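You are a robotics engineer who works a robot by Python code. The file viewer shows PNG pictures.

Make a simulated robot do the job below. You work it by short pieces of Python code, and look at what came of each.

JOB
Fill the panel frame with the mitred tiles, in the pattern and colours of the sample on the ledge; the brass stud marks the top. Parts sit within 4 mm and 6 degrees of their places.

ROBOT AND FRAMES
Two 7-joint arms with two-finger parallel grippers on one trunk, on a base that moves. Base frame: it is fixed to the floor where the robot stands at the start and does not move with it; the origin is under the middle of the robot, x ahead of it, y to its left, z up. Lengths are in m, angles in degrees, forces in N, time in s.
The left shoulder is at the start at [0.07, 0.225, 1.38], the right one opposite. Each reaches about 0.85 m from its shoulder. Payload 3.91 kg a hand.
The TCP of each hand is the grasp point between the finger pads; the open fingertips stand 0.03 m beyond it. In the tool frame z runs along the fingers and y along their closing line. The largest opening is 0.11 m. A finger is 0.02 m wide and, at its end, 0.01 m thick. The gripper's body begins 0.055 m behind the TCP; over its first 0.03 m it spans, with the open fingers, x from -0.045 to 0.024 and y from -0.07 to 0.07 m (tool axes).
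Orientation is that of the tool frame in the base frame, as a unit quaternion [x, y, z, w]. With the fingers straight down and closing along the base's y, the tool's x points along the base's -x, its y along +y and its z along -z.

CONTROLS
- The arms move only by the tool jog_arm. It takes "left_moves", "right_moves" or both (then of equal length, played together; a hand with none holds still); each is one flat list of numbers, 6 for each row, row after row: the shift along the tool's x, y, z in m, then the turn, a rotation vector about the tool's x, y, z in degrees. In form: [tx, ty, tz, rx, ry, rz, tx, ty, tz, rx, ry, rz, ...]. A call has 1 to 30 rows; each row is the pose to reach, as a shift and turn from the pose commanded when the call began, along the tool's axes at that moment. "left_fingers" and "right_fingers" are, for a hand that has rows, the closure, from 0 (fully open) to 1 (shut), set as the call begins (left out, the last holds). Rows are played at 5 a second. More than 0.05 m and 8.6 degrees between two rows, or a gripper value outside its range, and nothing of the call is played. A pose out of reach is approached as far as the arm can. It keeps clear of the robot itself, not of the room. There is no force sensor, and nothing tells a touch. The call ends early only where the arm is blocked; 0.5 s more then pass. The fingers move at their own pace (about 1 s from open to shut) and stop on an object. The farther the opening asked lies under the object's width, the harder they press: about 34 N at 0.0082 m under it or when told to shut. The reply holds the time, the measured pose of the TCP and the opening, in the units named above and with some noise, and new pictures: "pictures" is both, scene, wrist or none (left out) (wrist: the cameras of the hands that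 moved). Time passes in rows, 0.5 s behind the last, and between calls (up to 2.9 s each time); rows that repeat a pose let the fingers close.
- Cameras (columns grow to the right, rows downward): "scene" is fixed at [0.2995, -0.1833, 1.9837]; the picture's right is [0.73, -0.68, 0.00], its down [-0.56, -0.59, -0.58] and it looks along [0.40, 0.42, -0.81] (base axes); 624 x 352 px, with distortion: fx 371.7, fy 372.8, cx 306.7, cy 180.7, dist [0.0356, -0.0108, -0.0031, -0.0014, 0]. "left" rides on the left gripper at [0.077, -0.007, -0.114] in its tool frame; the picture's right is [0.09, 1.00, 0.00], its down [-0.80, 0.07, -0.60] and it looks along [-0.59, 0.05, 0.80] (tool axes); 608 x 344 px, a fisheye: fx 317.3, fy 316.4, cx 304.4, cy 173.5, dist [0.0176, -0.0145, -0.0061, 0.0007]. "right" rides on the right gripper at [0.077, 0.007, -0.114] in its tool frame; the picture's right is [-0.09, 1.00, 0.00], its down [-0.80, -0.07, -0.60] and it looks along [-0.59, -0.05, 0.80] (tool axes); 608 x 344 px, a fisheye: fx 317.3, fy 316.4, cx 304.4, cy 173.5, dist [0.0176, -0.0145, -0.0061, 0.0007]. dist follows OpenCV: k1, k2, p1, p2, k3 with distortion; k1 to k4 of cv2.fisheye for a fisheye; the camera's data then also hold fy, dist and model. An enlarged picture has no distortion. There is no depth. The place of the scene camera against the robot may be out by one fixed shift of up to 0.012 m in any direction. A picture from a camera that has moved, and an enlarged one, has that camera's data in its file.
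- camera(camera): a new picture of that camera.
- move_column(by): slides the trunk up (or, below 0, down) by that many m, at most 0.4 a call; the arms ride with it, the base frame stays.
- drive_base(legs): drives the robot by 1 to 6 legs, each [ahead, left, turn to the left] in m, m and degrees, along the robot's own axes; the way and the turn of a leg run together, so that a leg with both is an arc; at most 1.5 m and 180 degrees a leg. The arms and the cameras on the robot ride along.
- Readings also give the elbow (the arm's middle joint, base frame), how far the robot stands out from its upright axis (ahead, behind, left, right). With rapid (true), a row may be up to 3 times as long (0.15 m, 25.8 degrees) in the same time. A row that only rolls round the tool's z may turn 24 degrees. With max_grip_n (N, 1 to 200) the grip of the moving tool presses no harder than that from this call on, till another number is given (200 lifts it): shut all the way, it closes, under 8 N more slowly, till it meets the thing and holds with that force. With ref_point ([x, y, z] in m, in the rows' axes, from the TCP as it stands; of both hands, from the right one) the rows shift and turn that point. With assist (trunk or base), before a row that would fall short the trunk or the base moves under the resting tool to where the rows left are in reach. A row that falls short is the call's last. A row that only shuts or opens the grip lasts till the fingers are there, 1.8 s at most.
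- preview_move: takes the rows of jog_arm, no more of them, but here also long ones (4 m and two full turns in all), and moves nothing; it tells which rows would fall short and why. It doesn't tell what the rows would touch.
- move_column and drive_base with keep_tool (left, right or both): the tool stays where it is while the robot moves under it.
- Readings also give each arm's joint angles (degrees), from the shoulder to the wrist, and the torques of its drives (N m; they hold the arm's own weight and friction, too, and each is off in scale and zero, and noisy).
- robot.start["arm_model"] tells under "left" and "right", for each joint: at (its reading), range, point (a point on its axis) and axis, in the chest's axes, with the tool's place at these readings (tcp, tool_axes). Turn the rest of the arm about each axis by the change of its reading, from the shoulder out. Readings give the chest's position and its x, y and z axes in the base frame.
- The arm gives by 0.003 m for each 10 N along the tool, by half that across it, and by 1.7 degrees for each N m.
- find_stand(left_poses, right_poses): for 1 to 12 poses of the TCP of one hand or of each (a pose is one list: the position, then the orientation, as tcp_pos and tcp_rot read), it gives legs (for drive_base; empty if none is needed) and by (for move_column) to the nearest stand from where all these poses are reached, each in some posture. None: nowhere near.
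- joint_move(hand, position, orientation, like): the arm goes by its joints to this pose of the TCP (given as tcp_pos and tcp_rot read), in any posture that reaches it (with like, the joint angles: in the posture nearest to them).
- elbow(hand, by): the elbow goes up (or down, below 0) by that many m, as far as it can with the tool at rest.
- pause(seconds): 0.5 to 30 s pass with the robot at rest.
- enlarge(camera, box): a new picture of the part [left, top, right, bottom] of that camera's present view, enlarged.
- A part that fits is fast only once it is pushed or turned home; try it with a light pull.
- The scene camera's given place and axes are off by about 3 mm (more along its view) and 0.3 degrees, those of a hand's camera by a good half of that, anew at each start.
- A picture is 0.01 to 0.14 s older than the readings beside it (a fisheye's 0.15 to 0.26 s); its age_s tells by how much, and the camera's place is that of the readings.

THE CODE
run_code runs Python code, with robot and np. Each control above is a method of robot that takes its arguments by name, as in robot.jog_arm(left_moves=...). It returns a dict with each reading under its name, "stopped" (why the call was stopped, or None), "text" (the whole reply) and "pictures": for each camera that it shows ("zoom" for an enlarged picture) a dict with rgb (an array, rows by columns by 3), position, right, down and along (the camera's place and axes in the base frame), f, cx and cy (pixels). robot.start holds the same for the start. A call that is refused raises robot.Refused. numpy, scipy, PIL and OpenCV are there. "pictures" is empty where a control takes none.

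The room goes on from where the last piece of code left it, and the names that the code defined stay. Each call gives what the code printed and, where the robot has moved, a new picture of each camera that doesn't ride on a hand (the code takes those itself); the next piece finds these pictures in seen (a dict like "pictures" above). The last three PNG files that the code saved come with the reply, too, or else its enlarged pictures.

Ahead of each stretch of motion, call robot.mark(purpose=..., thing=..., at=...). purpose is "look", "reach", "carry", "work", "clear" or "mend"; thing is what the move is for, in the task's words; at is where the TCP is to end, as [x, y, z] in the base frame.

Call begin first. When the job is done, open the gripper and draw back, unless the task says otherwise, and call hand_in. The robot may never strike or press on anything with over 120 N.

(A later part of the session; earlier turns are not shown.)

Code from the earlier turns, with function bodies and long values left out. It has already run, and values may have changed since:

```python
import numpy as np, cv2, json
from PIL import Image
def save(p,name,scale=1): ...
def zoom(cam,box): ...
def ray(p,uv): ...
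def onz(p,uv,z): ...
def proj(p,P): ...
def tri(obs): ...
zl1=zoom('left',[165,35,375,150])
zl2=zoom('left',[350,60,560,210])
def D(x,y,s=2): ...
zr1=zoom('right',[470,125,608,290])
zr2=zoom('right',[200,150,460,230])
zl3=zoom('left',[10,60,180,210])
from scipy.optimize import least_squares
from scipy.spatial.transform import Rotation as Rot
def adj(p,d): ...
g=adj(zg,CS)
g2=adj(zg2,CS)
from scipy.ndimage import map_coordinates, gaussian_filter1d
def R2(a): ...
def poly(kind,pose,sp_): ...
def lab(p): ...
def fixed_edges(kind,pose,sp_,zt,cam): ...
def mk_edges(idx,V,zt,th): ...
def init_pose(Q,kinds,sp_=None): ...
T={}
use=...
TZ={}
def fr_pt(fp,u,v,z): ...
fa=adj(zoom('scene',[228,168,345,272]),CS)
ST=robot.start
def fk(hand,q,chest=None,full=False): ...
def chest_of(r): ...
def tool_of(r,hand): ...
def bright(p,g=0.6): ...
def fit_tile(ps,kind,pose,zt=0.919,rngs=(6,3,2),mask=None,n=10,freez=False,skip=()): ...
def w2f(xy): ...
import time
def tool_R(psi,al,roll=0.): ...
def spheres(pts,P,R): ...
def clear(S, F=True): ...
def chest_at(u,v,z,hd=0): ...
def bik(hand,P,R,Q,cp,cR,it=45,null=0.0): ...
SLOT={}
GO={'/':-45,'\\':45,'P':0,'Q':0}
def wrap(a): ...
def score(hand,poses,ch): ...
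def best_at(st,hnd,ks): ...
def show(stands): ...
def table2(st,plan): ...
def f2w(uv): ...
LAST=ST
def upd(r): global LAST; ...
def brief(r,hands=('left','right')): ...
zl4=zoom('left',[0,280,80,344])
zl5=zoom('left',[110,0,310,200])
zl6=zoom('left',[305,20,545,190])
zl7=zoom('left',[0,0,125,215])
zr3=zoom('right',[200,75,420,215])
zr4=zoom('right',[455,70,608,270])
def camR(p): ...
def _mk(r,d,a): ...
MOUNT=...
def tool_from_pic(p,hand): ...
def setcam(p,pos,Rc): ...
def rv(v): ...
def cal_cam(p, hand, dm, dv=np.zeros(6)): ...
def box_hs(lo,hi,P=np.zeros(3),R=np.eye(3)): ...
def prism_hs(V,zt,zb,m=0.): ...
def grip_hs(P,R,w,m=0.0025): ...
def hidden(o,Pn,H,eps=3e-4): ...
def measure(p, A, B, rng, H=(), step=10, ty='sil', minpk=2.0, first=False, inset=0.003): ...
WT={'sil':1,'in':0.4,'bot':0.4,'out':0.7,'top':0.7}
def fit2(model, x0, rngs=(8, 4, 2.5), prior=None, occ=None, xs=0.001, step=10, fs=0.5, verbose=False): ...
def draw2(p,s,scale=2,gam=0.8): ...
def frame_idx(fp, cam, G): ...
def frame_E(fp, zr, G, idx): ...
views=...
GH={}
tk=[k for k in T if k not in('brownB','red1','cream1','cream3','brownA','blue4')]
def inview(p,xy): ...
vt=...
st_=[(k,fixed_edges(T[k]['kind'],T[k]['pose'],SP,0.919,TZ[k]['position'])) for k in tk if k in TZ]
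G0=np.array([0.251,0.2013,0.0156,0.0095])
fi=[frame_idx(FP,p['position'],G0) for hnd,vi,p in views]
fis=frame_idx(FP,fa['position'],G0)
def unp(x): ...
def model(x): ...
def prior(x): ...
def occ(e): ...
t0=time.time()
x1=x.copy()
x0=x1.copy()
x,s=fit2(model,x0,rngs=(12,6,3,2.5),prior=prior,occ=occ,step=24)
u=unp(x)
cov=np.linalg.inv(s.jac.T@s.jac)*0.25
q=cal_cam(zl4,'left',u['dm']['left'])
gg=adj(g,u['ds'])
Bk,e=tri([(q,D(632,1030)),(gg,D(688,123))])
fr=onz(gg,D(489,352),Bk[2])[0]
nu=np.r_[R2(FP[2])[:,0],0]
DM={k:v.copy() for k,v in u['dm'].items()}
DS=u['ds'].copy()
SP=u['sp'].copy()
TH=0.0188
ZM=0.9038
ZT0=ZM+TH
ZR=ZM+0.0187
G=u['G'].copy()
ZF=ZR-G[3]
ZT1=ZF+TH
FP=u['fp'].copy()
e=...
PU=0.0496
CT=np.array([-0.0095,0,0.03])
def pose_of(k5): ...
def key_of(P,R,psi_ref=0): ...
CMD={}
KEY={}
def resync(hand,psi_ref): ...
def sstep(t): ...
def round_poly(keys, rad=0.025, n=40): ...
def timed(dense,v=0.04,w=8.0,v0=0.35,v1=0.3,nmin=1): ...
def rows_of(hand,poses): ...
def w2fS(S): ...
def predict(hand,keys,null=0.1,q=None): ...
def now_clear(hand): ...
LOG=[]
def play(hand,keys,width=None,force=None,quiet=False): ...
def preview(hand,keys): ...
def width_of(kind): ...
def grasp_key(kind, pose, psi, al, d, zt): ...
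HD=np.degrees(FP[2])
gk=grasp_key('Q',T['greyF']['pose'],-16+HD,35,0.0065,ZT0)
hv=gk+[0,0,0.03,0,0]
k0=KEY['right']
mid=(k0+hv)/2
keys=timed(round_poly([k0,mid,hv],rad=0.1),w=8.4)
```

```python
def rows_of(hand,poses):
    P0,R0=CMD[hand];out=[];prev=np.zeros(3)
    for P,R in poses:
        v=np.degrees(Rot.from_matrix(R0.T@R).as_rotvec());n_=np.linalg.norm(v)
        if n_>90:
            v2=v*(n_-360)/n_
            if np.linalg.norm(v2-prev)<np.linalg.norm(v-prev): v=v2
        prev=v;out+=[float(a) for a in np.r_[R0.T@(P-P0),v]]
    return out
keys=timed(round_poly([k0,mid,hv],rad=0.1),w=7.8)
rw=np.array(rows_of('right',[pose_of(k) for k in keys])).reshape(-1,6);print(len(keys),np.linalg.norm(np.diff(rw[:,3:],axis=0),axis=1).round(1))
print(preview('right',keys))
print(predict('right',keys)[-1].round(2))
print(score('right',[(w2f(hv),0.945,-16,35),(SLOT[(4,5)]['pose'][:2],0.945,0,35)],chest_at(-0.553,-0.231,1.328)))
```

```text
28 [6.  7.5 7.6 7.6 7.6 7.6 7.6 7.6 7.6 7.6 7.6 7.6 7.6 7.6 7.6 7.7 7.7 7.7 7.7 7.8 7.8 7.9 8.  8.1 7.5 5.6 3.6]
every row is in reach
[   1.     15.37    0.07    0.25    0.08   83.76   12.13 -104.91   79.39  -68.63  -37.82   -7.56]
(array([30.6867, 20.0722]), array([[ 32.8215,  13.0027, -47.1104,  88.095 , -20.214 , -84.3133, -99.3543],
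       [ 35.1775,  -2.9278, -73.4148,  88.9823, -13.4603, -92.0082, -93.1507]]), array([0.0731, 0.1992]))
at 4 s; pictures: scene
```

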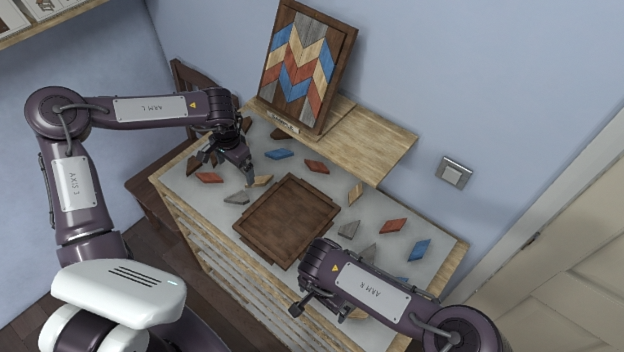

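```python
def slot_world(sk,du=0,dv=0):
    p=SLOT[sk]['pose'];return np.r_[f2w(p[:2]+[du,dv]),p[2]+FP[2]]
def carry_key(gk,tile_pose,target_pose,dz,psi_ref=None):
    # key that brings the tile from tile_pose to target_pose, dz higher
    da=np.degrees(target_pose[2]-tile_pose[2]);psi=gk[3]+wrap(da)
    if psi_ref is not None: psi=psi_ref+wrap(psi-psi_ref)
    return np.r_[target_pose[:2]+R2(np.radians(da))@(gk[:2]-tile_pose[:2]),gk[2]+dz,psi,gk[4]]
def target_for(k,sk,gk,psi2):
    tp=slot_world(sk);ck=carry_key(gk,T[k]['pose'],tp,0)
    if abs(wrap(ck[3]-psi2))>90: tp[2]+=np.pi
    return tp
def whole(hand,k,sk,psi1,psi2,al,via=None):
    gk=grasp_key(T[k]['kind'],T[k]['pose'],psi1+HD,al,0.0065,ZT0);tp=target_for(k,sk,gk,psi2+HD)
    pk=carry_key(gk,T[k]['pose'],tp,ZF-ZM,psi2+HD);up=np.array([0,0,0.04,0,0])
    ks_=np.vstack([np.linspace(KEY[hand],gk+up,14)[1:],gk,np.linspace(gk+up,pk+up,12),pk,pk+up])
    pr=predict(hand,ks_)
    return preview(hand,ks_),pr[[13,-2]].round(2),pr[:,1:5].min(0).round(3)
for al in(20,28,35): print(al,*whole('right','greyF',(4,5),-16,0,al),sep='\n')
```

```text
20
every row is in reach
[[   1.     19.75    0.08    0.21    0.06   86.92    8.69 -111.66   69.75  -64.25  -15.01  -11.4 ]
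 [   1.      3.17    0.17    0.36    0.07   90.22  -19.83 -114.61   73.48  -67.9   -12.89    4.7 ]]
[3.168 0.049 0.212 0.063]
28
every row is in reach
[[   1.     19.83    0.09    0.23    0.06   84.36   10.12 -109.45   73.83  -64.17  -27.41  -10.01]
 [   1.      2.72    0.19    0.38    0.07   87.81  -20.28 -114.18   75.59  -70.34  -24.09    7.6 ]]
[2.721 0.057 0.23  0.058]
35
every row is in reach
[[   1.     19.8     0.09    0.25    0.05   80.9    11.23 -106.85   76.57  -64.2   -39.05   -9.91]
 [   1.      1.94    0.21    0.4     0.06   84.83  -21.06 -114.1    76.5   -73.19  -34.18   10.34]]
[1.941 0.066 0.248 0.052]
at 4 s; pictures: scene
```

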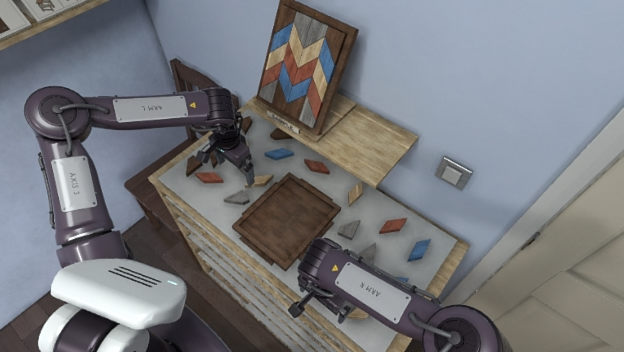

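```python
robot.mark(purpose='reach',thing='grey tile',at=[float(a) for a in pose_of(gk)[0]])
r=play('right',keys,width=0.066)
def shot(hand,centre,half=0.07,zc=None):
    # enlarged picture around a world point
    full=robot.camera(camera=hand)['pictures'][hand]
    c_=np.array(centre,float);pts=np.array([c_+[a*half,b*half,0] for a,b in((1,0),(-1,0),(0,1),(0,-1))])
    uv=proj(full,pts);uc=proj(full,c_)[0];rad=np.linalg.norm(uv-uc,axis=1).max()
    box=[max(0,uc[0]-rad),max(0,uc[1]-rad),min(608,uc[0]+rad),min(344,uc[1]+rad)]
    p=zoom(hand,[int(b) for b in box]);lab(p);return p,full
p,full=shot('right',[*T['greyF']['pose'][:2]+R2(T['greyF']['pose'][2])@[0.02,0],ZT0],0.065)
print(p['f'],tool_from_pic(p,'right')[0],CMD['right'][0],LAST['right_tcp_pos'])
save(full,'a.png',2);save(p,'b.png',2)
```

```text
t 10.1 right rows 28 err mm [-0.2 -0.5  0.2] deg [-0.26 -0.09] w 0.0661 q [83.3, 13.1, -103.6, 81.2, -70.2, -39.1, -6.6] clear [0.073 0.248 0.082] chest z 1.3262
791.7 [0.7436 0.0481 0.9763] [0.7428 0.0499 0.9761] [0.7426, 0.0495, 0.9763]
at 10 s; pictures: scene, a.png, b.png
```

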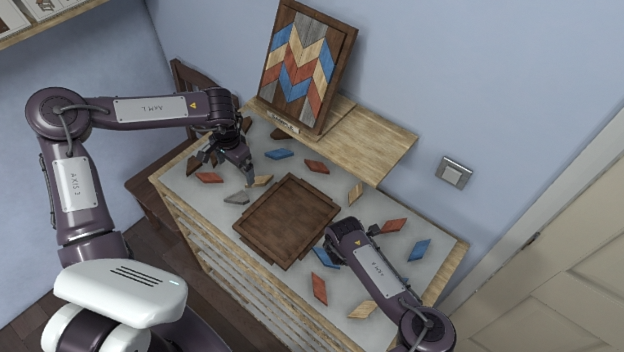

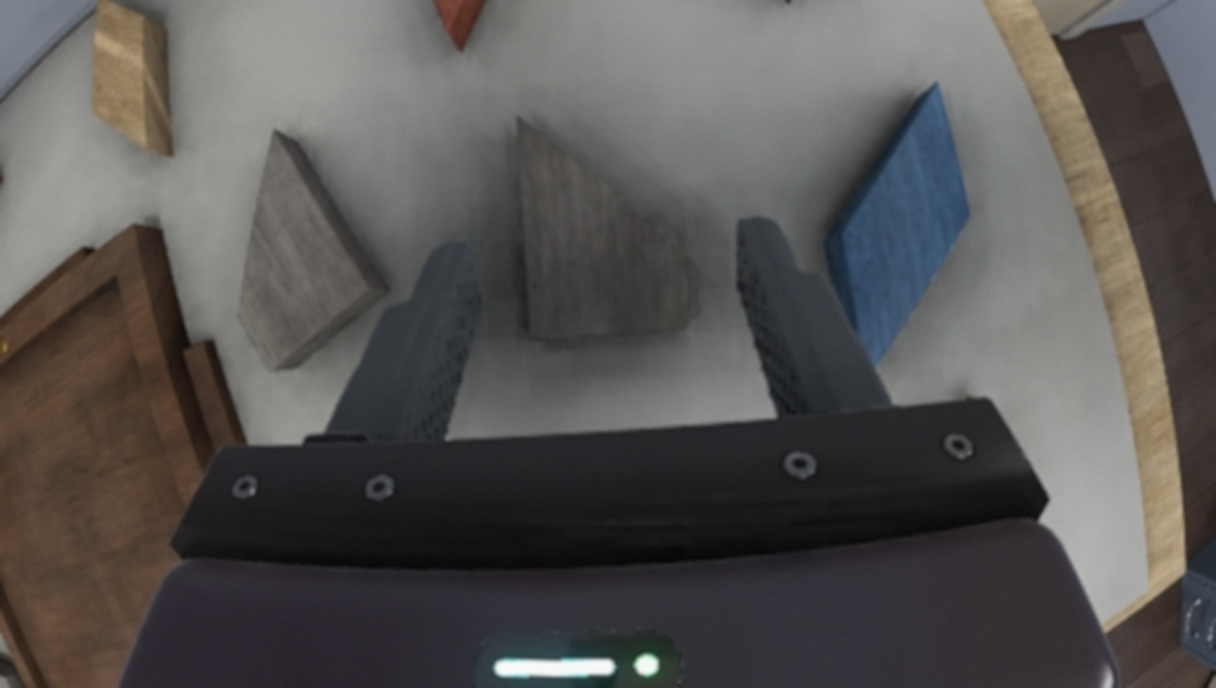

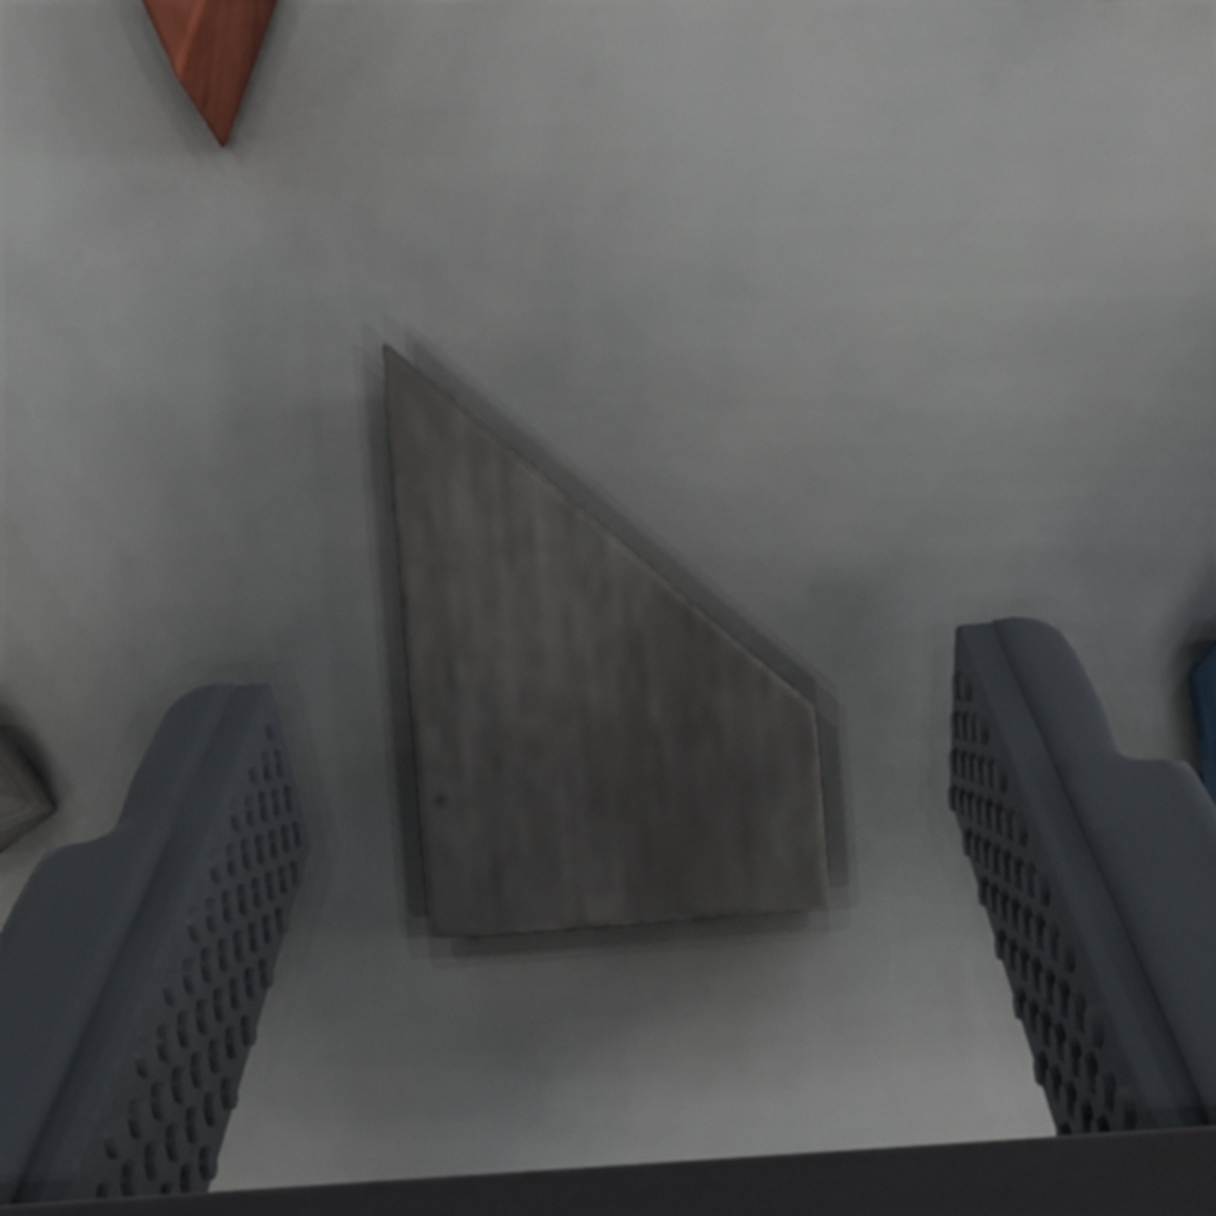

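```python
def tool_cam(p,hand,dm):
    t,Rm=MOUNT[hand];return setcam(p,t+dm[:3],rv(dm[3:])@Rm)
FOBS={'right':[(p,0.0661,-1,1,(270,684)),(p,0.0661,-1,-1,(307,858)),(p,0.0661,1,1,(957,627)),(p,0.0661,1,-1,(948,797)),
 (zr3,0.11,1,1,(1151,414)),(zr3,0.11,1,-1,(1129,583)),(zr3,0.11,-1,-1,(41,678)),(zr2,0.11,1,1,(962,229)),(zr2,0.11,1,-1,(944,378))]}
def fing_cal(hand,dm0,ztip=0.03):
    def r(x):
        o=[(proj(tool_cam(p_,hand,x[:6]),[sx*x[6],sy*(w/2+x[7]),ztip])[0]-D(*uv))/0.7 for p_,w,sy,sx,uv in FOBS[hand]]
        return np.r_[np.concatenate(o),x[:3]/0.002,(x[3:6]-dm0[3:])/0.002,x[7]/0.001]
    s=least_squares(r,np.r_[dm0,0.0095,0],x_scale=1e-3);return s.x,s.fun
x,f=fing_cal('right',DM['right']);print(x*1000,f.round(1))
def fit_loose(p,hand,k,dm,pose=None,rngs=(10,5,3),zt=None,w=None,step=30,freez=True):
    q=cal_cam(p,hand,dm);kind=T[k]['kind'];pose=T[k]['pose'] if pose is None else pose;zt=ZT0 if zt is None else zt
    H=grip_hs(*tool_from_pic(p,hand),LAST[hand+'_grip_width'] if w is None else w,0.002)
    ix=fixed_edges(kind,pose,SP,zt,q['position']);V0=poly(kind,pose,SP)
    def keep(i,j,ty):
        if ty=='sil': return True
        a,b=V0[i],V0[j];m=np.r_[(a+b)/2,zt];return np.linalg.norm(proj(q,m)-proj(q,m-[0,0,TH]))>8 or ty=='in'
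    ix=[(i,j,ty) for i,j,ty in ix if keep(i,j,ty)]
    def model(x): return [(q,*e,k) for e in mk_edges(ix,poly(kind,x[:3],SP),x[3],TH)]
    x,s=fit2(model,np.r_[pose,zt],rngs=rngs,occ=lambda e:H,xs=np.array([1e-3,1e-3,2e-2,1e-3]),step=step,prior=lambda x:np.array([(x[3]-zt)/(0.01 if freez else 1e-5)]))
    return x,s
for dm in(DM['right'],x[:6]):
    Q=onz(cal_cam(p,'right',dm),[D(*a) for a in[(386,345),(433,936),(827,909),(815,708)]],ZT0)[:,:2]
    po=init_pose(Q,['Q'])[2];print(po-T['greyF']['pose'])
    xx,s=fit_loose(p,'right','greyF',dm,po,rngs=(4,2.5));print(xx,np.sqrt(np.mean(s.fun**2)),[np.round(np.median(a),2) for a in s.parts])
Image.fromarray(draw2(p,s,2,0.7)).save('a.png')
```

```text
[ 1.046   1.0161  2.8939 -2.7511  0.4685  5.8005  9.554   0.7855] [-1.3  2.3  1.6 -6.4 -1.  -0.1  1.7 -0.4 -0.1 -0.6 -0.1  5.3 -0.2  1.3  0.  -1.4 -0.3 -0.7  0.5  0.5  1.4 -1.6  0.3  1.5  0.8]
[ 0.0018  0.0004 -0.0033]
[ 0.7534  0.049  -0.1567  0.9221] 0.4013027021926624 [np.float64(0.13), np.float64(-0.07), np.float64(0.23), np.float64(-0.05)]
[ 0.0028 -0.0007 -0.0076]
[ 0.7546  0.0479 -0.161   0.9206] 0.4014206514754507 [np.float64(0.13), np.float64(-0.06), np.float64(0.21), np.float64(-0.06)]
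at 10 s; pictures: a.png
```

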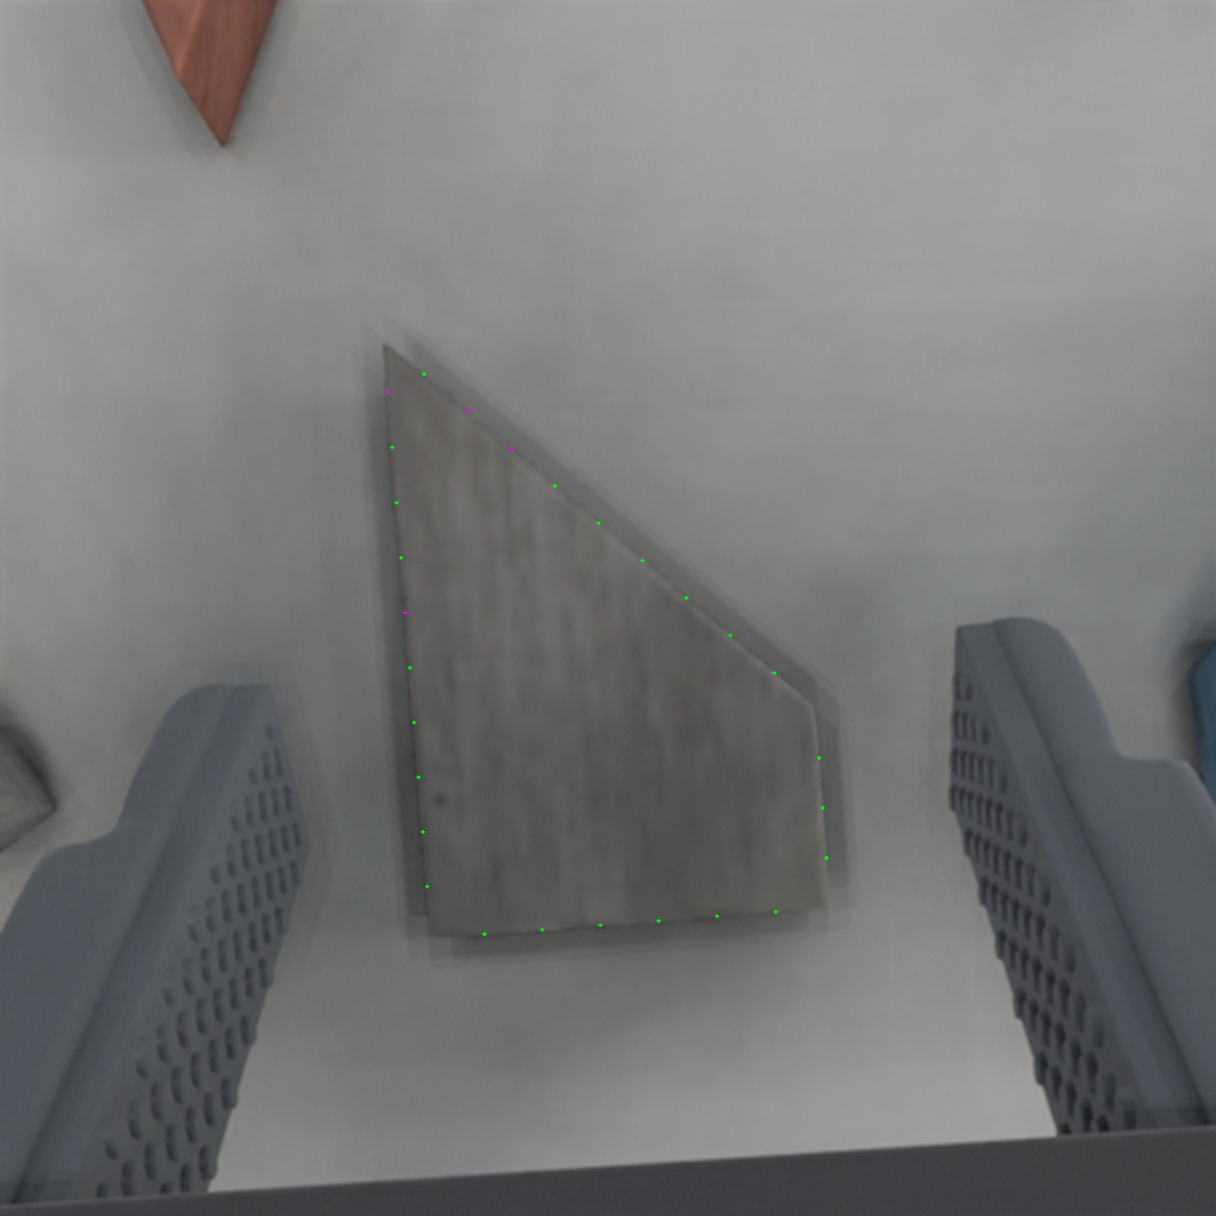

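```python
DM['right']=(DM['right']*0.6+x[:6]*0.4);DM['right'][2]=0.0012
def tool_est(p,hand):
    R=Rot.concatenate([Rot.from_matrix(tool_from_pic(p,hand)[1]),Rot.from_quat(LAST[hand+'_tcp_rot'])]).mean().as_matrix()
    return KEY[hand][:3]-R@CT,R
STAT=[]
def take(hand,centre,half=0.07):
    p,full=shot(hand,centre,half);P,R=tool_est(p,hand);t,Rm=MOUNT[hand];dm=DM[hand]
    q=setcam(p,P+R@(t+dm[:3]),R@rv(dm[3:])@Rm);q['tool']=(P,R);q['w']=LAST[hand+'_grip_width'];q['hand']=hand;q['raw']=p
    q['key']=key_of(P,R,KEY[hand][3]);q['cmd']=KEY[hand].copy();q['read']=tool_of(LAST,hand);q['full']=full
    STAT.append((hand,KEY[hand].copy(),key_of(*tool_from_pic(p,hand),KEY[hand][3]),key_of(*tool_of(LAST,hand),KEY[hand][3])))
    return q
def tile_ix(q,kind,pose,zt):
    ix=fixed_edges(kind,pose,SP,zt,q['position']);V0=poly(kind,pose,SP);out=[]
    for i,j,ty in ix:
        a,b=V0[i],V0[j];m=np.r_[(a+b)/2,zt];tg=proj(q,np.r_[b,zt])[0]-proj(q,np.r_[a,zt])[0];tg/=np.linalg.norm(tg)
        dd=(proj(q,m)-proj(q,m-[0,0,TH]))[0];sep=abs(dd[0]*tg[1]-dd[1]*tg[0])
        if ty=='bot' and sep<7: continue
        out.append((i,j,'top' if (ty=='in' and sep<7) else ty))
    return out
def coarse(q,kind,pose,zt,H,rng=0.006,dyaw=3):
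    # brute-force search of the outline over a few mm
    im=lab(q);gx=cv2.Sobel(im,cv2.CV_32F,1,0)/8;gy=cv2.Sobel(im,cv2.CV_32F,0,1)/8
    ix=tile_ix(q,kind,pose,zt);best=(-1,None)
    for da in np.radians(np.arange(-dyaw,dyaw+.1,0.75)):
        V=poly(kind,pose+[0,0,da],SP);Pn=[];N=[];ei=[]
        for n_,(A,B,ty) in enumerate(mk_edges(ix,V,zt,TH)):
            pe=A+np.linspace(.06,.94,22)[:,None]*(B-A);pe=pe[~hidden(q['position'],pe,H)]
            if len(pe)<3: continue
            tg=proj(q,pe+1e-3*(B-A))-proj(q,pe);tg/=np.linalg.norm(tg,axis=1,keepdims=True);Pn.append(pe);N.append(np.c_[-tg[:,1],tg[:,0]]);ei+=[n_]*len(pe)
        Pn=np.vstack(Pn);N=np.vstack(N);ei=np.array(ei);g_=np.arange(-rng,rng+1e-9,0.0003);dx,dy=[a.ravel() for a in np.meshgrid(g_,g_)]
        uv=proj(q,(Pn[None]+np.c_[dx,dy,0*dx][:,None]).reshape(-1,3)).reshape(len(dx),-1,2).astype(np.float32)
        val=np.linalg.norm(cv2.remap(gx,uv[...,0],uv[...,1],1)*N[None,:,0,None]+cv2.remap(gy,uv[...,0],uv[...,1],1)*N[None,:,1,None],axis=2)
        sc=np.sqrt(np.minimum(val,15)).sum(1);i=int(sc.argmax())
        if sc[i]/len(Pn)>best[0]: best=(sc[i]/len(Pn),pose+[dx[i],dy[i],da])
    return best[1]
def fit_one(q,kind,pose,zt,search=0.005,zsd=0.01,rngs=(3.5,2.5),step=24,dyaw=3):
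    H=grip_hs(*q['tool'],q['w'],0.002)
    if search: pose=coarse(q,kind,np.array(pose),zt,H,search,dyaw)
    ix=tile_ix(q,kind,pose,zt)
    def model(x): return [(q,*e,'t') for e in mk_edges(ix,poly(kind,x[:3],SP),x[3],TH)]
    x,s=fit2(model,np.r_[pose,zt],rngs=rngs,occ=lambda e:H,xs=np.array([1e-3,1e-3,2e-2,1e-3]),step=step,prior=lambda x:np.array([(x[3]-zt)/zsd]))
    s.rms=np.sqrt(np.mean(np.concatenate(s.parts)**2));return x,s
def cen(kind,pose,z): return np.r_[poly(kind,pose,SP).mean(0),z]
k='greyF';q=take('right',cen('Q',T[k]['pose'],ZT0),0.065);xx,s=fit_one(q,'Q',T[k]['pose'],ZT0)
print(xx,s.rms);T[k]['pose']=xx[:3]
gk=grasp_key('Q',xx[:3],q['key'][3],35,0.0065,(xx[3]+ZT0)/2);gk[3:]+=(q['cmd']-q['key'])[3:];print(gk-KEY['right'])
keys=timed(round_poly([KEY['right'],gk+[0,0,0.012,0,0],gk],rad=0.006),v=0.016);print(len(keys))
play('right',keys)
play('right',[gk],width=0,force=15)
qg=take('right',cen('Q',T[k]['pose'],ZT0),0.06);xg,s=fit_one(qg,'Q',T[k]['pose'],ZT0,search=0.003);print(xg,s.rms,xg-xx)
Image.fromarray(draw2(qg,s,2,0.7)).save('a.png')
```

```text
[ 0.7527  0.0507 -0.1592  0.9219] 0.529043844427598
[ 0.0014  0.0021 -0.0304  0.0067  0.0171]
4
t 11.2 right rows 4 err mm [-0.1 -2.8  0.5] deg [-0.3 -0.1] w 0.0661 q [80.6, 11.9, -105.7, 77.8, -65.5, -40.2, -9.2] clear [0.094 0.247 0.052] chest z 1.3262
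t 13.0 right rows 1 err mm [ 0.4 -1.7  2.3] deg [-0.16  0.15] w 0.0485 q [80.7, 11.8, -105.7, 77.7, -65.5, -40.2, -9.3] clear [0.093 0.247 0.053] chest z 1.3262
[ 0.7506  0.0506 -0.1502  0.9231] 0.7610683360317986 [-0.0021 -0.0001  0.009   0.0012]
at 13 s; pictures: scene, a.png
```

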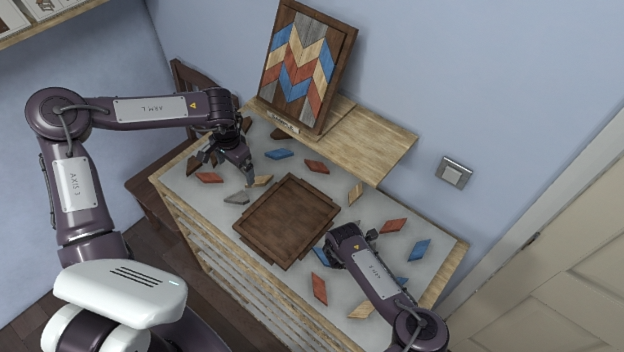

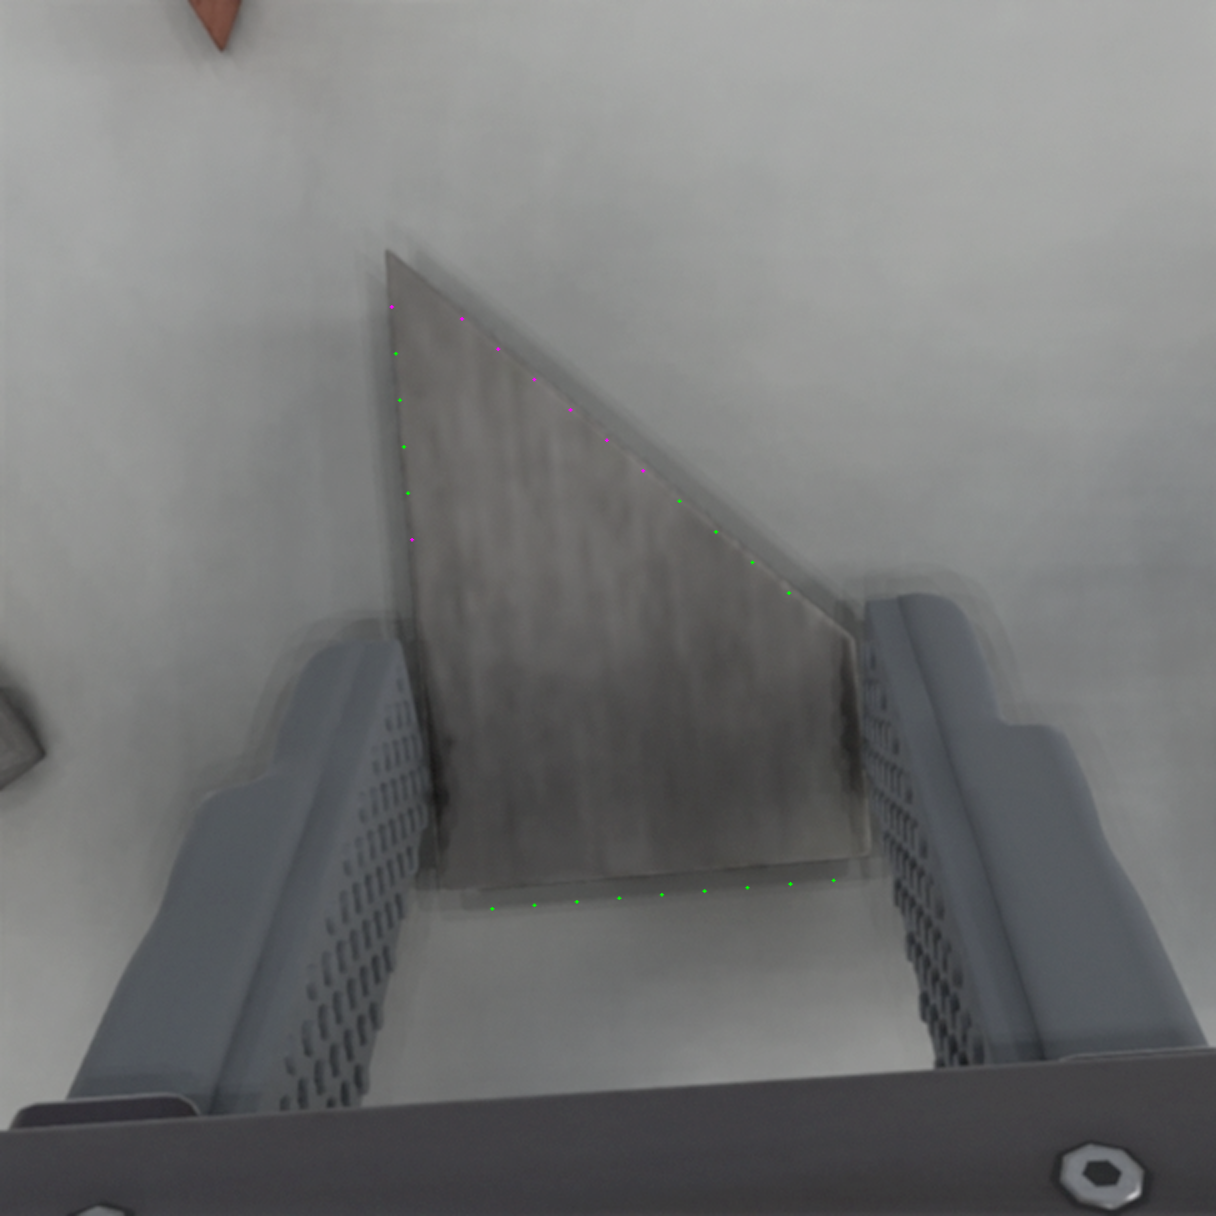

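```python
Lf=robot.camera(camera='left')['pictures']['left'];uv=proj(Lf,KEY['right'][:3])[0];print(uv)
za=zoom('left',[int(uv[0]-35),int(uv[1]-35),int(uv[0]+35),int(uv[1]+35)]);save(bright(za,0.7),'a.png',2)
im=qg['rgb'].astype(np.float32);im=cv2.GaussianBlur(im,(0,0),1.2);ch_=(im[...,0]-im[...,2])/im.sum(2)
Image.fromarray(np.clip((ch_-np.median(ch_))*5000+128,0,255).astype(np.uint8)).resize((1216,1216)).save('b.png')
for s_ in STAT: print(s_[0],(s_[2]-s_[1])*[1000,1000,1000,1,1],(s_[3]-s_[1])*[1000,1000,1000,1,1])
```

```text
[ 42.0161 118.7239]
right [ 0.8296 -2.0311  0.1611 -0.2343  0.058 ] [-0.2389 -0.4903  0.1613 -0.2609 -0.0922]
right [ 0.6666 -3.0823  2.4485 -0.2191  0.1184] [ 0.4276 -1.7065  2.2783 -0.1619  0.1457]
at 13 s; pictures: a.png, b.png
```

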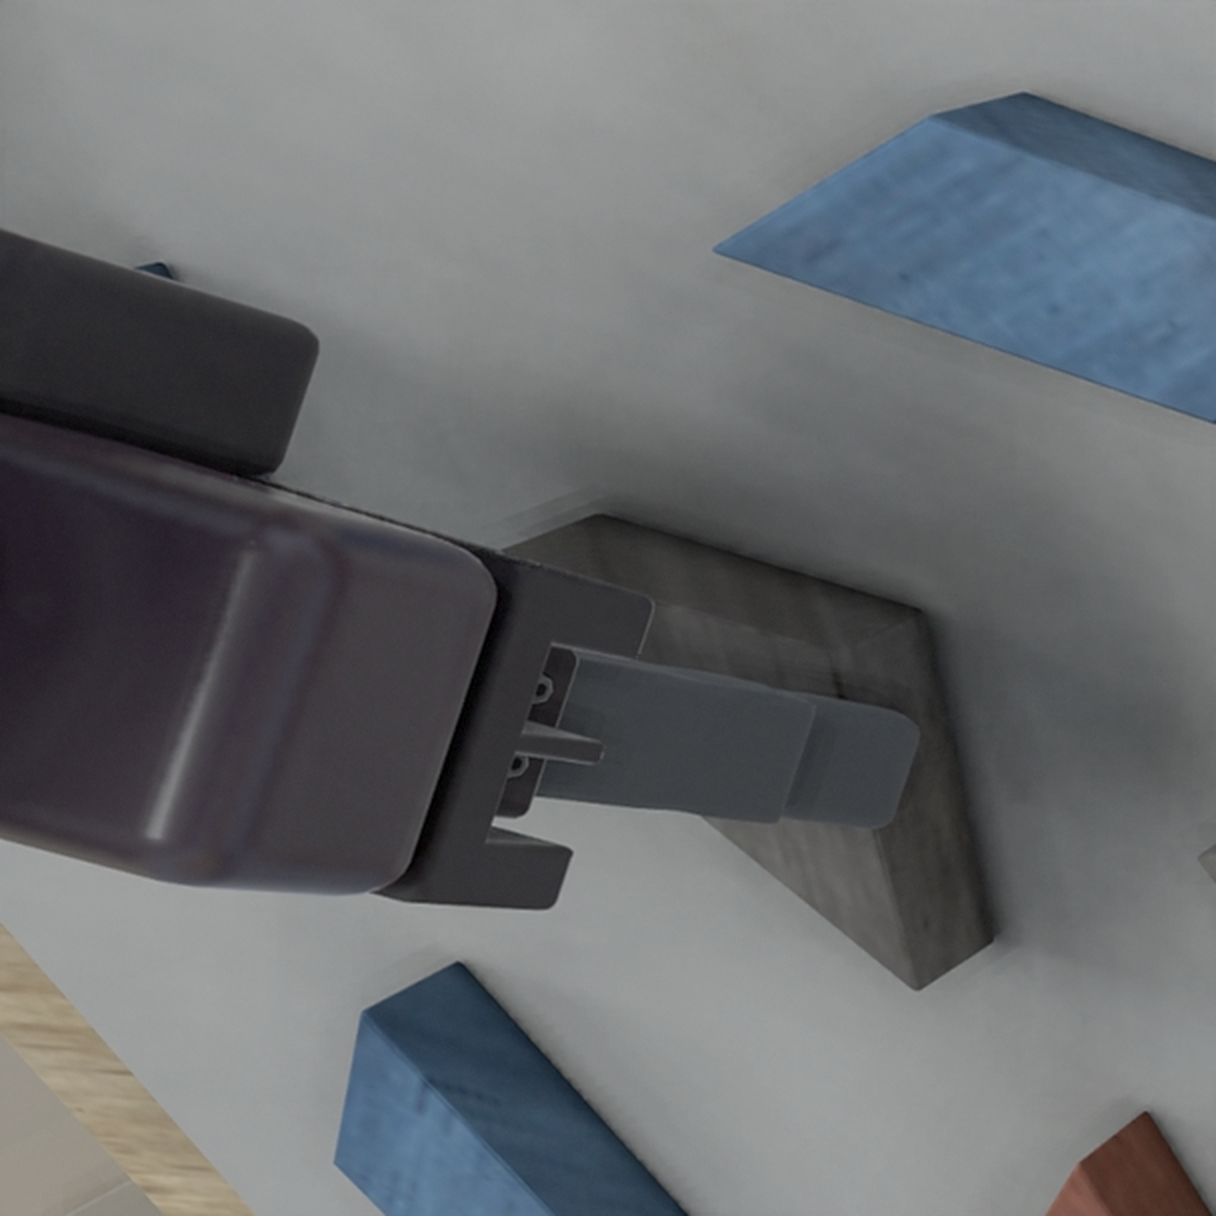

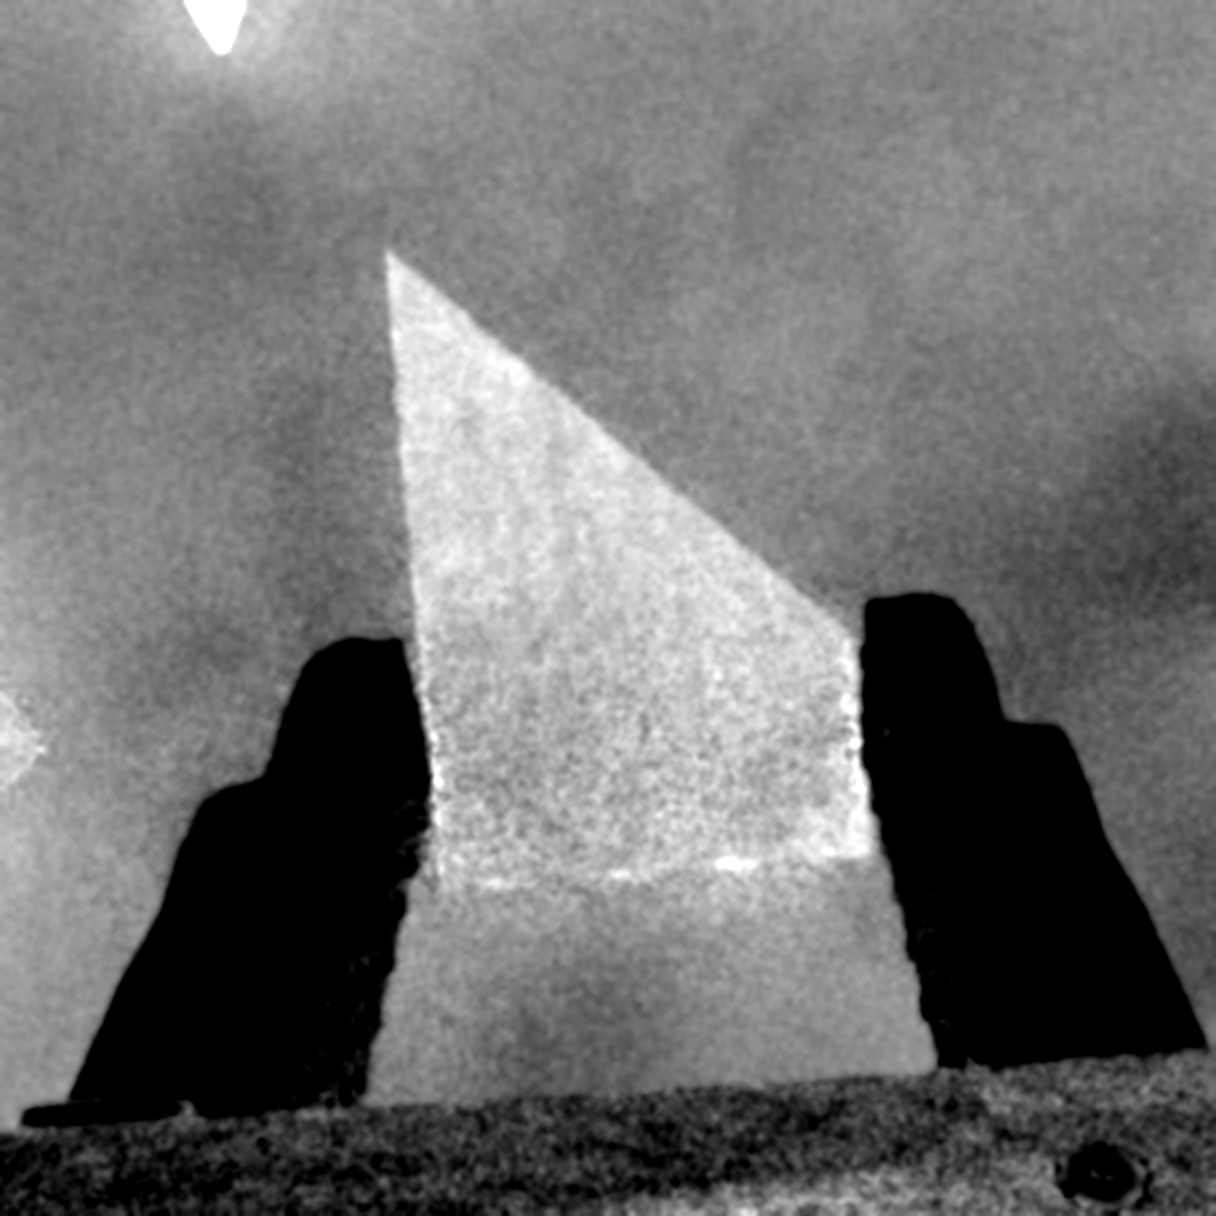

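```python
def lab(p):
    if '_g' not in p:
        im=cv2.GaussianBlur(p['rgb'].astype(np.float32),(0,0),0.6);b=cv2.GaussianBlur(p['rgb'].astype(np.float32),(0,0),0.9);sm=b.sum(2)+20
        p['_g']=np.dstack([im.mean(2)*1.0,(b[...,0]-b[...,2])/sm*900,(b[...,1]-(b[...,0]+b[...,2])/2)/sm*600]).astype(np.float32)
    return p['_g']
xh,s=fit_one(q,'Q',T[k]['pose'],ZT0,search=0.003);print(xh,s.rms)
xg,s=fit_one(qg,'Q',T[k]['pose'],ZT0,search=0.003);print(xg,s.rms,xg-xh,qg['key'])
Image.fromarray(draw2(qg,s,2,0.7)).save('a.png')
qa=cal_cam(za,'left',DM['left']);qa['tool']=tool_of(LAST,'left');qa['w']=0.11
Hh=grip_hs(*qg['tool'],qg['w'],0.004)
ix=tile_ix(qa,'Q',xg[:3],ZT0);po=coarse(qa,'Q',xg[:3],ZT0,Hh,0.008,1)
xa,sa_=fit2(lambda x:[(qa,*e,'t') for e in mk_edges(ix,poly('Q',x[:3],SP),ZT0,TH)],po,rngs=(4,2.5),occ=lambda e:Hh,step=16);print(xa-xg[:3])
im=draw2(qa,sa_,2,0.7)
P,R=qg['tool'];sh=np.r_[xa[:2]-xg[:2],ZT0-xg[3]]
for yy,col in((-0.0243,(255,255,0)),(-0.0243-0.009,(255,0,0))):
    Q=np.array([[0.01,yy,0],[0.01,yy,0.03],[-0.01,yy,0.03],[-0.01,yy,0]])@R.T+P+sh
    cv2.polylines(im,[((proj(qa,Q)+.5)*2).astype(np.int32)],False,col,1)
Image.fromarray(im[400:1100,500:1200]).resize((1400,1400)).save('b.png')
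```

```text
[ 0.7527  0.0507 -0.1571  0.9222] 0.2516052610579939
[ 0.7531  0.0511 -0.1514  0.9212] 0.5982656230729542 [ 0.0004  0.0004  0.0057 -0.001 ] [ 0.7535  0.0506  0.9157 -9.0648 35.1491]
[-0.0009 -0.0026  0.006 ]
at 13 s; pictures: a.png, b.png
```

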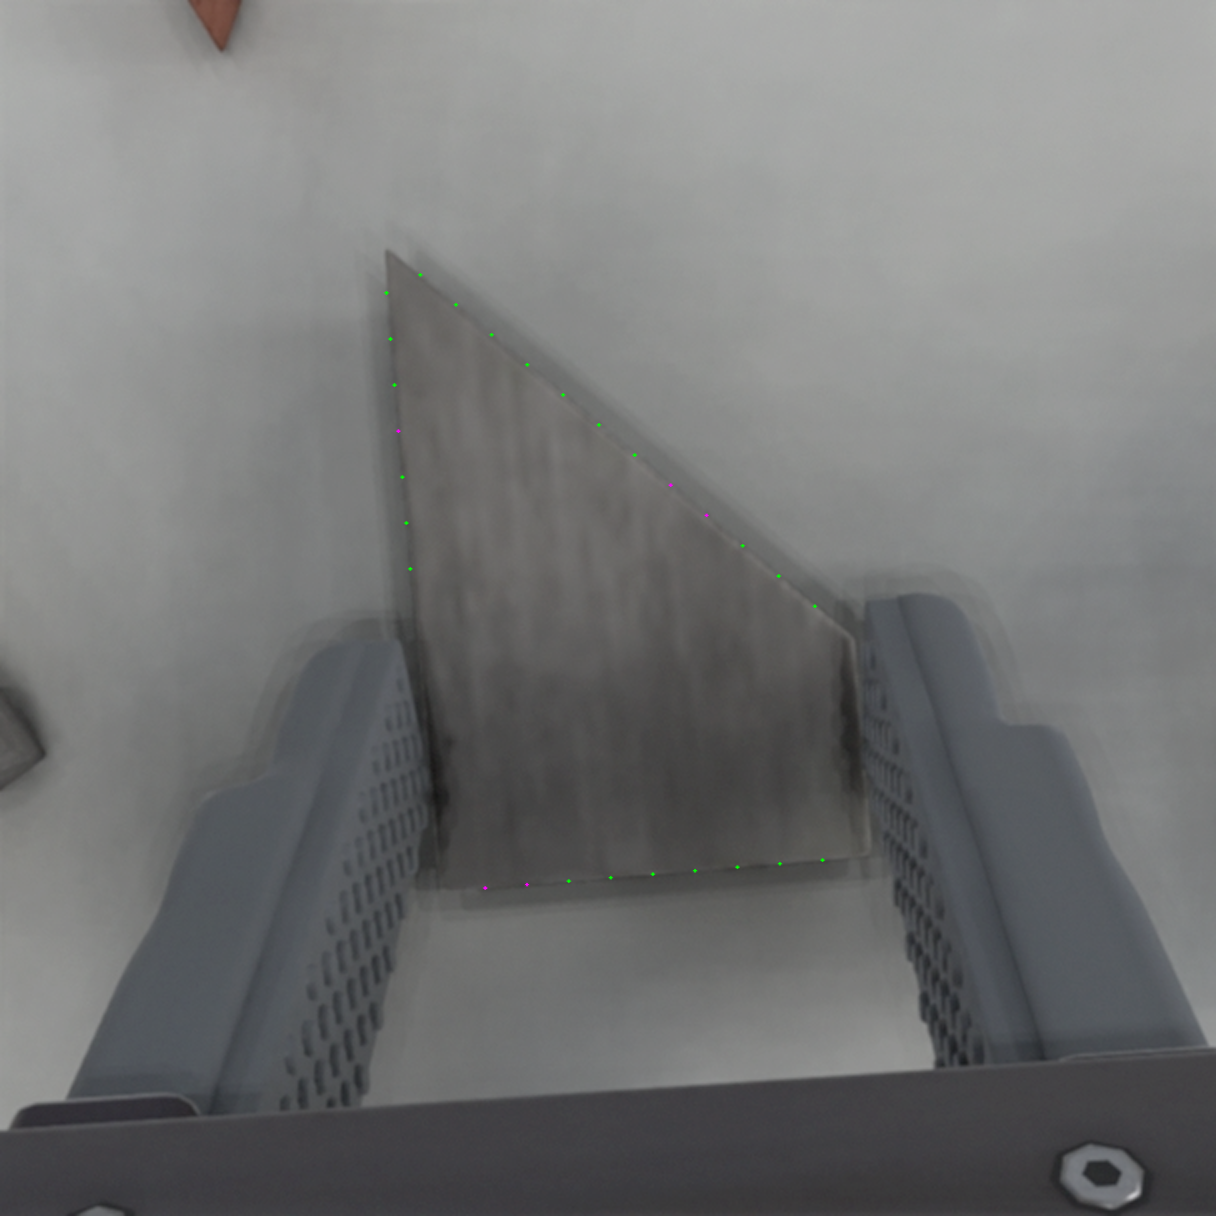

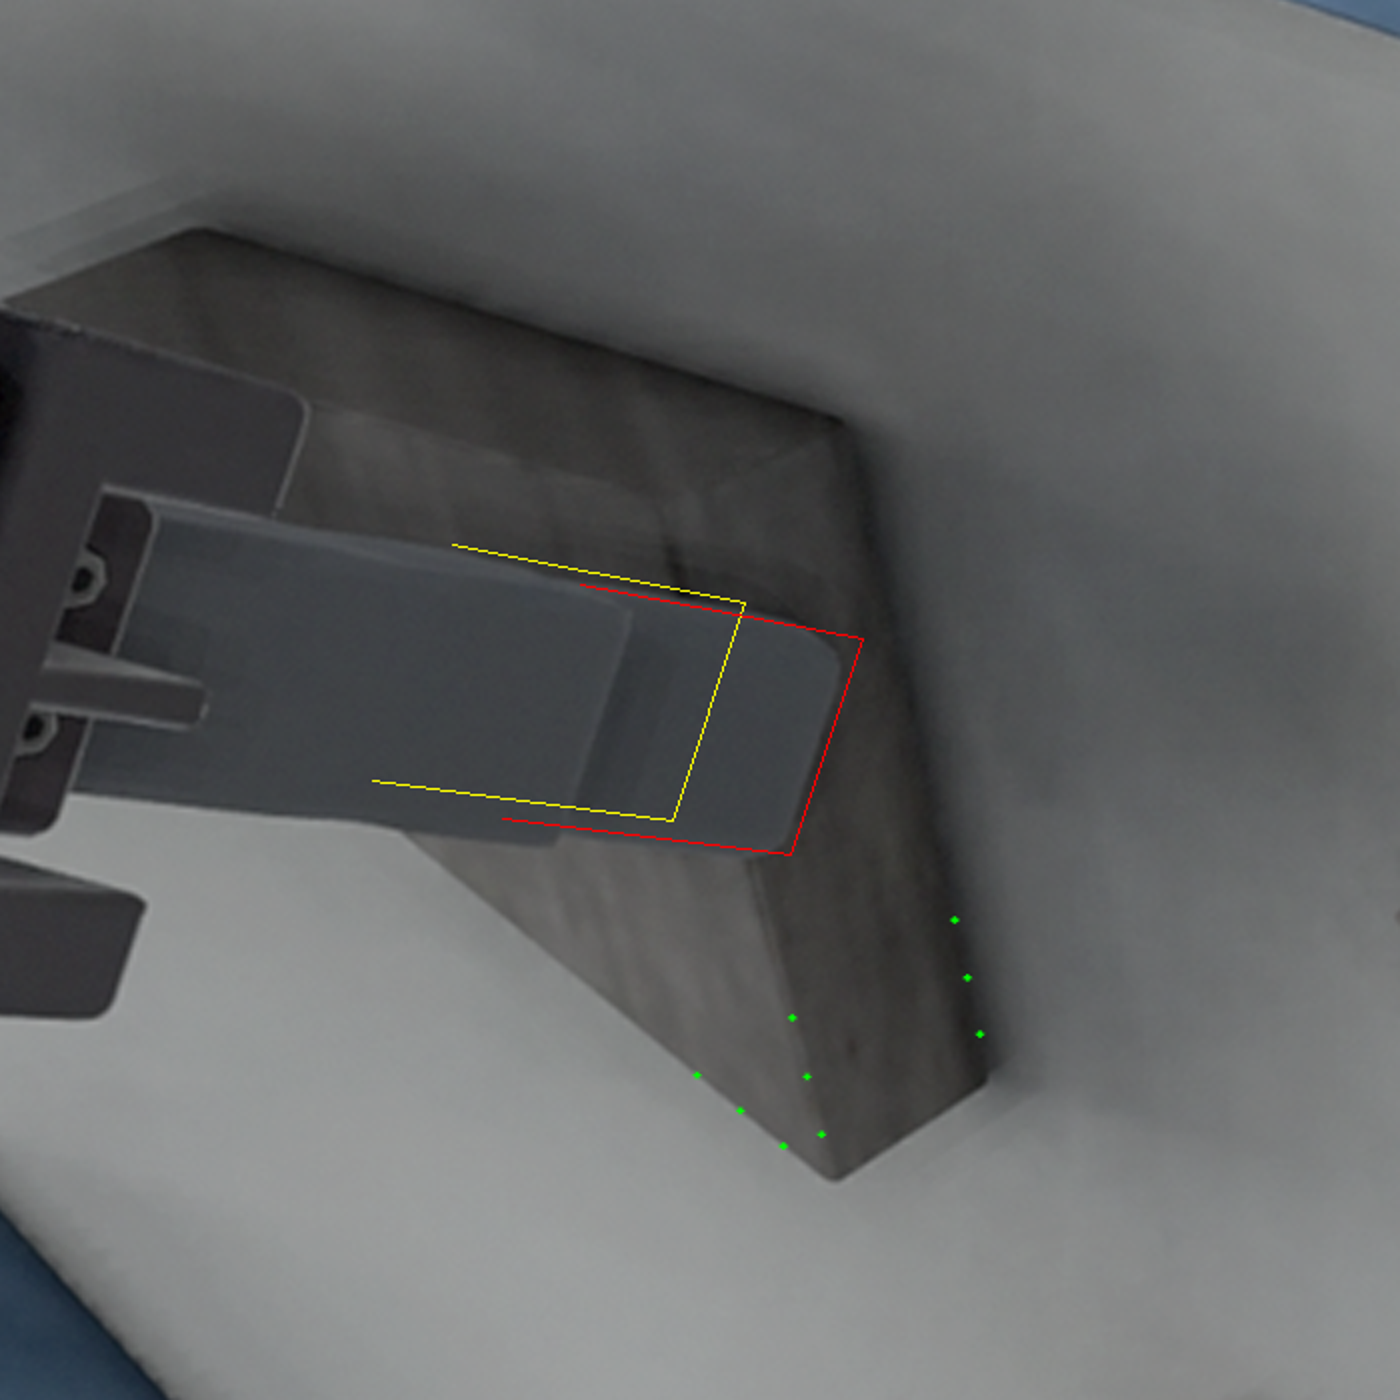

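```python
HELD={}
def set_held(hand,k,q,x,tilt=(0,0)):
    P,R=q['tool'];Rt=rv([tilt[0],tilt[1],0])@rv([0,0,x[2]]);HELD[hand]=dict(k=k,t=R.T@(np.array([x[0],x[1],x[3]])-P),R=R.T@Rt)
def held_pose(hand,P,R):
    h_=HELD[hand];c_=P+R@h_['t'];Rt=R@h_['R'];yaw=np.arctan2(Rt[1,0],Rt[0,0]);tl=cv2.Rodrigues(Rt@rv([0,0,-yaw]))[0].ravel()
    return np.r_[c_[:2],yaw,c_[2],tl[:2]]
def carry_to(hand,target,ztop,psi2,lift=0.028,arc=0.012,v=0.04,go=True):
    k0=KEY[hand];hp=held_pose(hand,*pose_of(k0));tp=np.array(target,float)
    ck=carry_key(k0,hp[:3],tp,0)
    if abs(wrap(ck[3]-psi2))>90: tp[2]+=np.pi
    hv=carry_key(k0,hp[:3],tp,ztop-hp[3],psi2)
    a=k0.copy();a[2]=max(k0[2]+lift,hv[2])+arc;a[:2]+=(hv-k0)[:2]*0.02
    b=hv.copy();b[2]=a[2];b[[0,1,3]]-=(hv-k0)[[0,1,3]]*0.1
    keys=timed(round_poly([k0,a,b,hv],rad=[0.02,0.03]),v=v)
    pr=predict(hand,keys);pv=preview(hand,keys);print('carry',len(keys),'rows; worst',pr[:,1:5].min(0).round(3),pv)
    if not go: return keys
    if pv!='every row is in reach' or pr[:,2].min()<0.012: raise RuntimeError('not safe')
    robot.mark(purpose='carry',thing=thing_of(HELD[hand]['k']),at=[float(c_) for c_ in pose_of(hv-[0,0,ztop-ZT1,0,0])[0]])
    play(hand,keys);return tp
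def thing_of(k): return ''.join(c_ for c_ in k if c_.islower())+' tile'
set_held('right',k,qg,xg)
tp=carry_to('right',slot_world((4,5),0.001,0.001),ZR+TH+0.006,HD)
hp=held_pose('right',*CMD['right'])
q1=take('right',cen('Q',hp[:3],hp[3]),0.075)
save(q1['full'],'a.png',2);save(q1,'b.png',2)
```

```text
carry 9 rows; worst [3.181 0.069 0.248 0.071] every row is in reach
t 15.2 right rows 9 err mm [-0.2 -1.4 -0.8] deg [-0.12 -0.16] w 0.0485 q [85.2, -19.9, -110.7, 78.9, -77.4, -35.4, 12.2] clear [0.199 0.401 0.077] chest z 1.3295
at 15 s; pictures: scene, a.png, b.png
```

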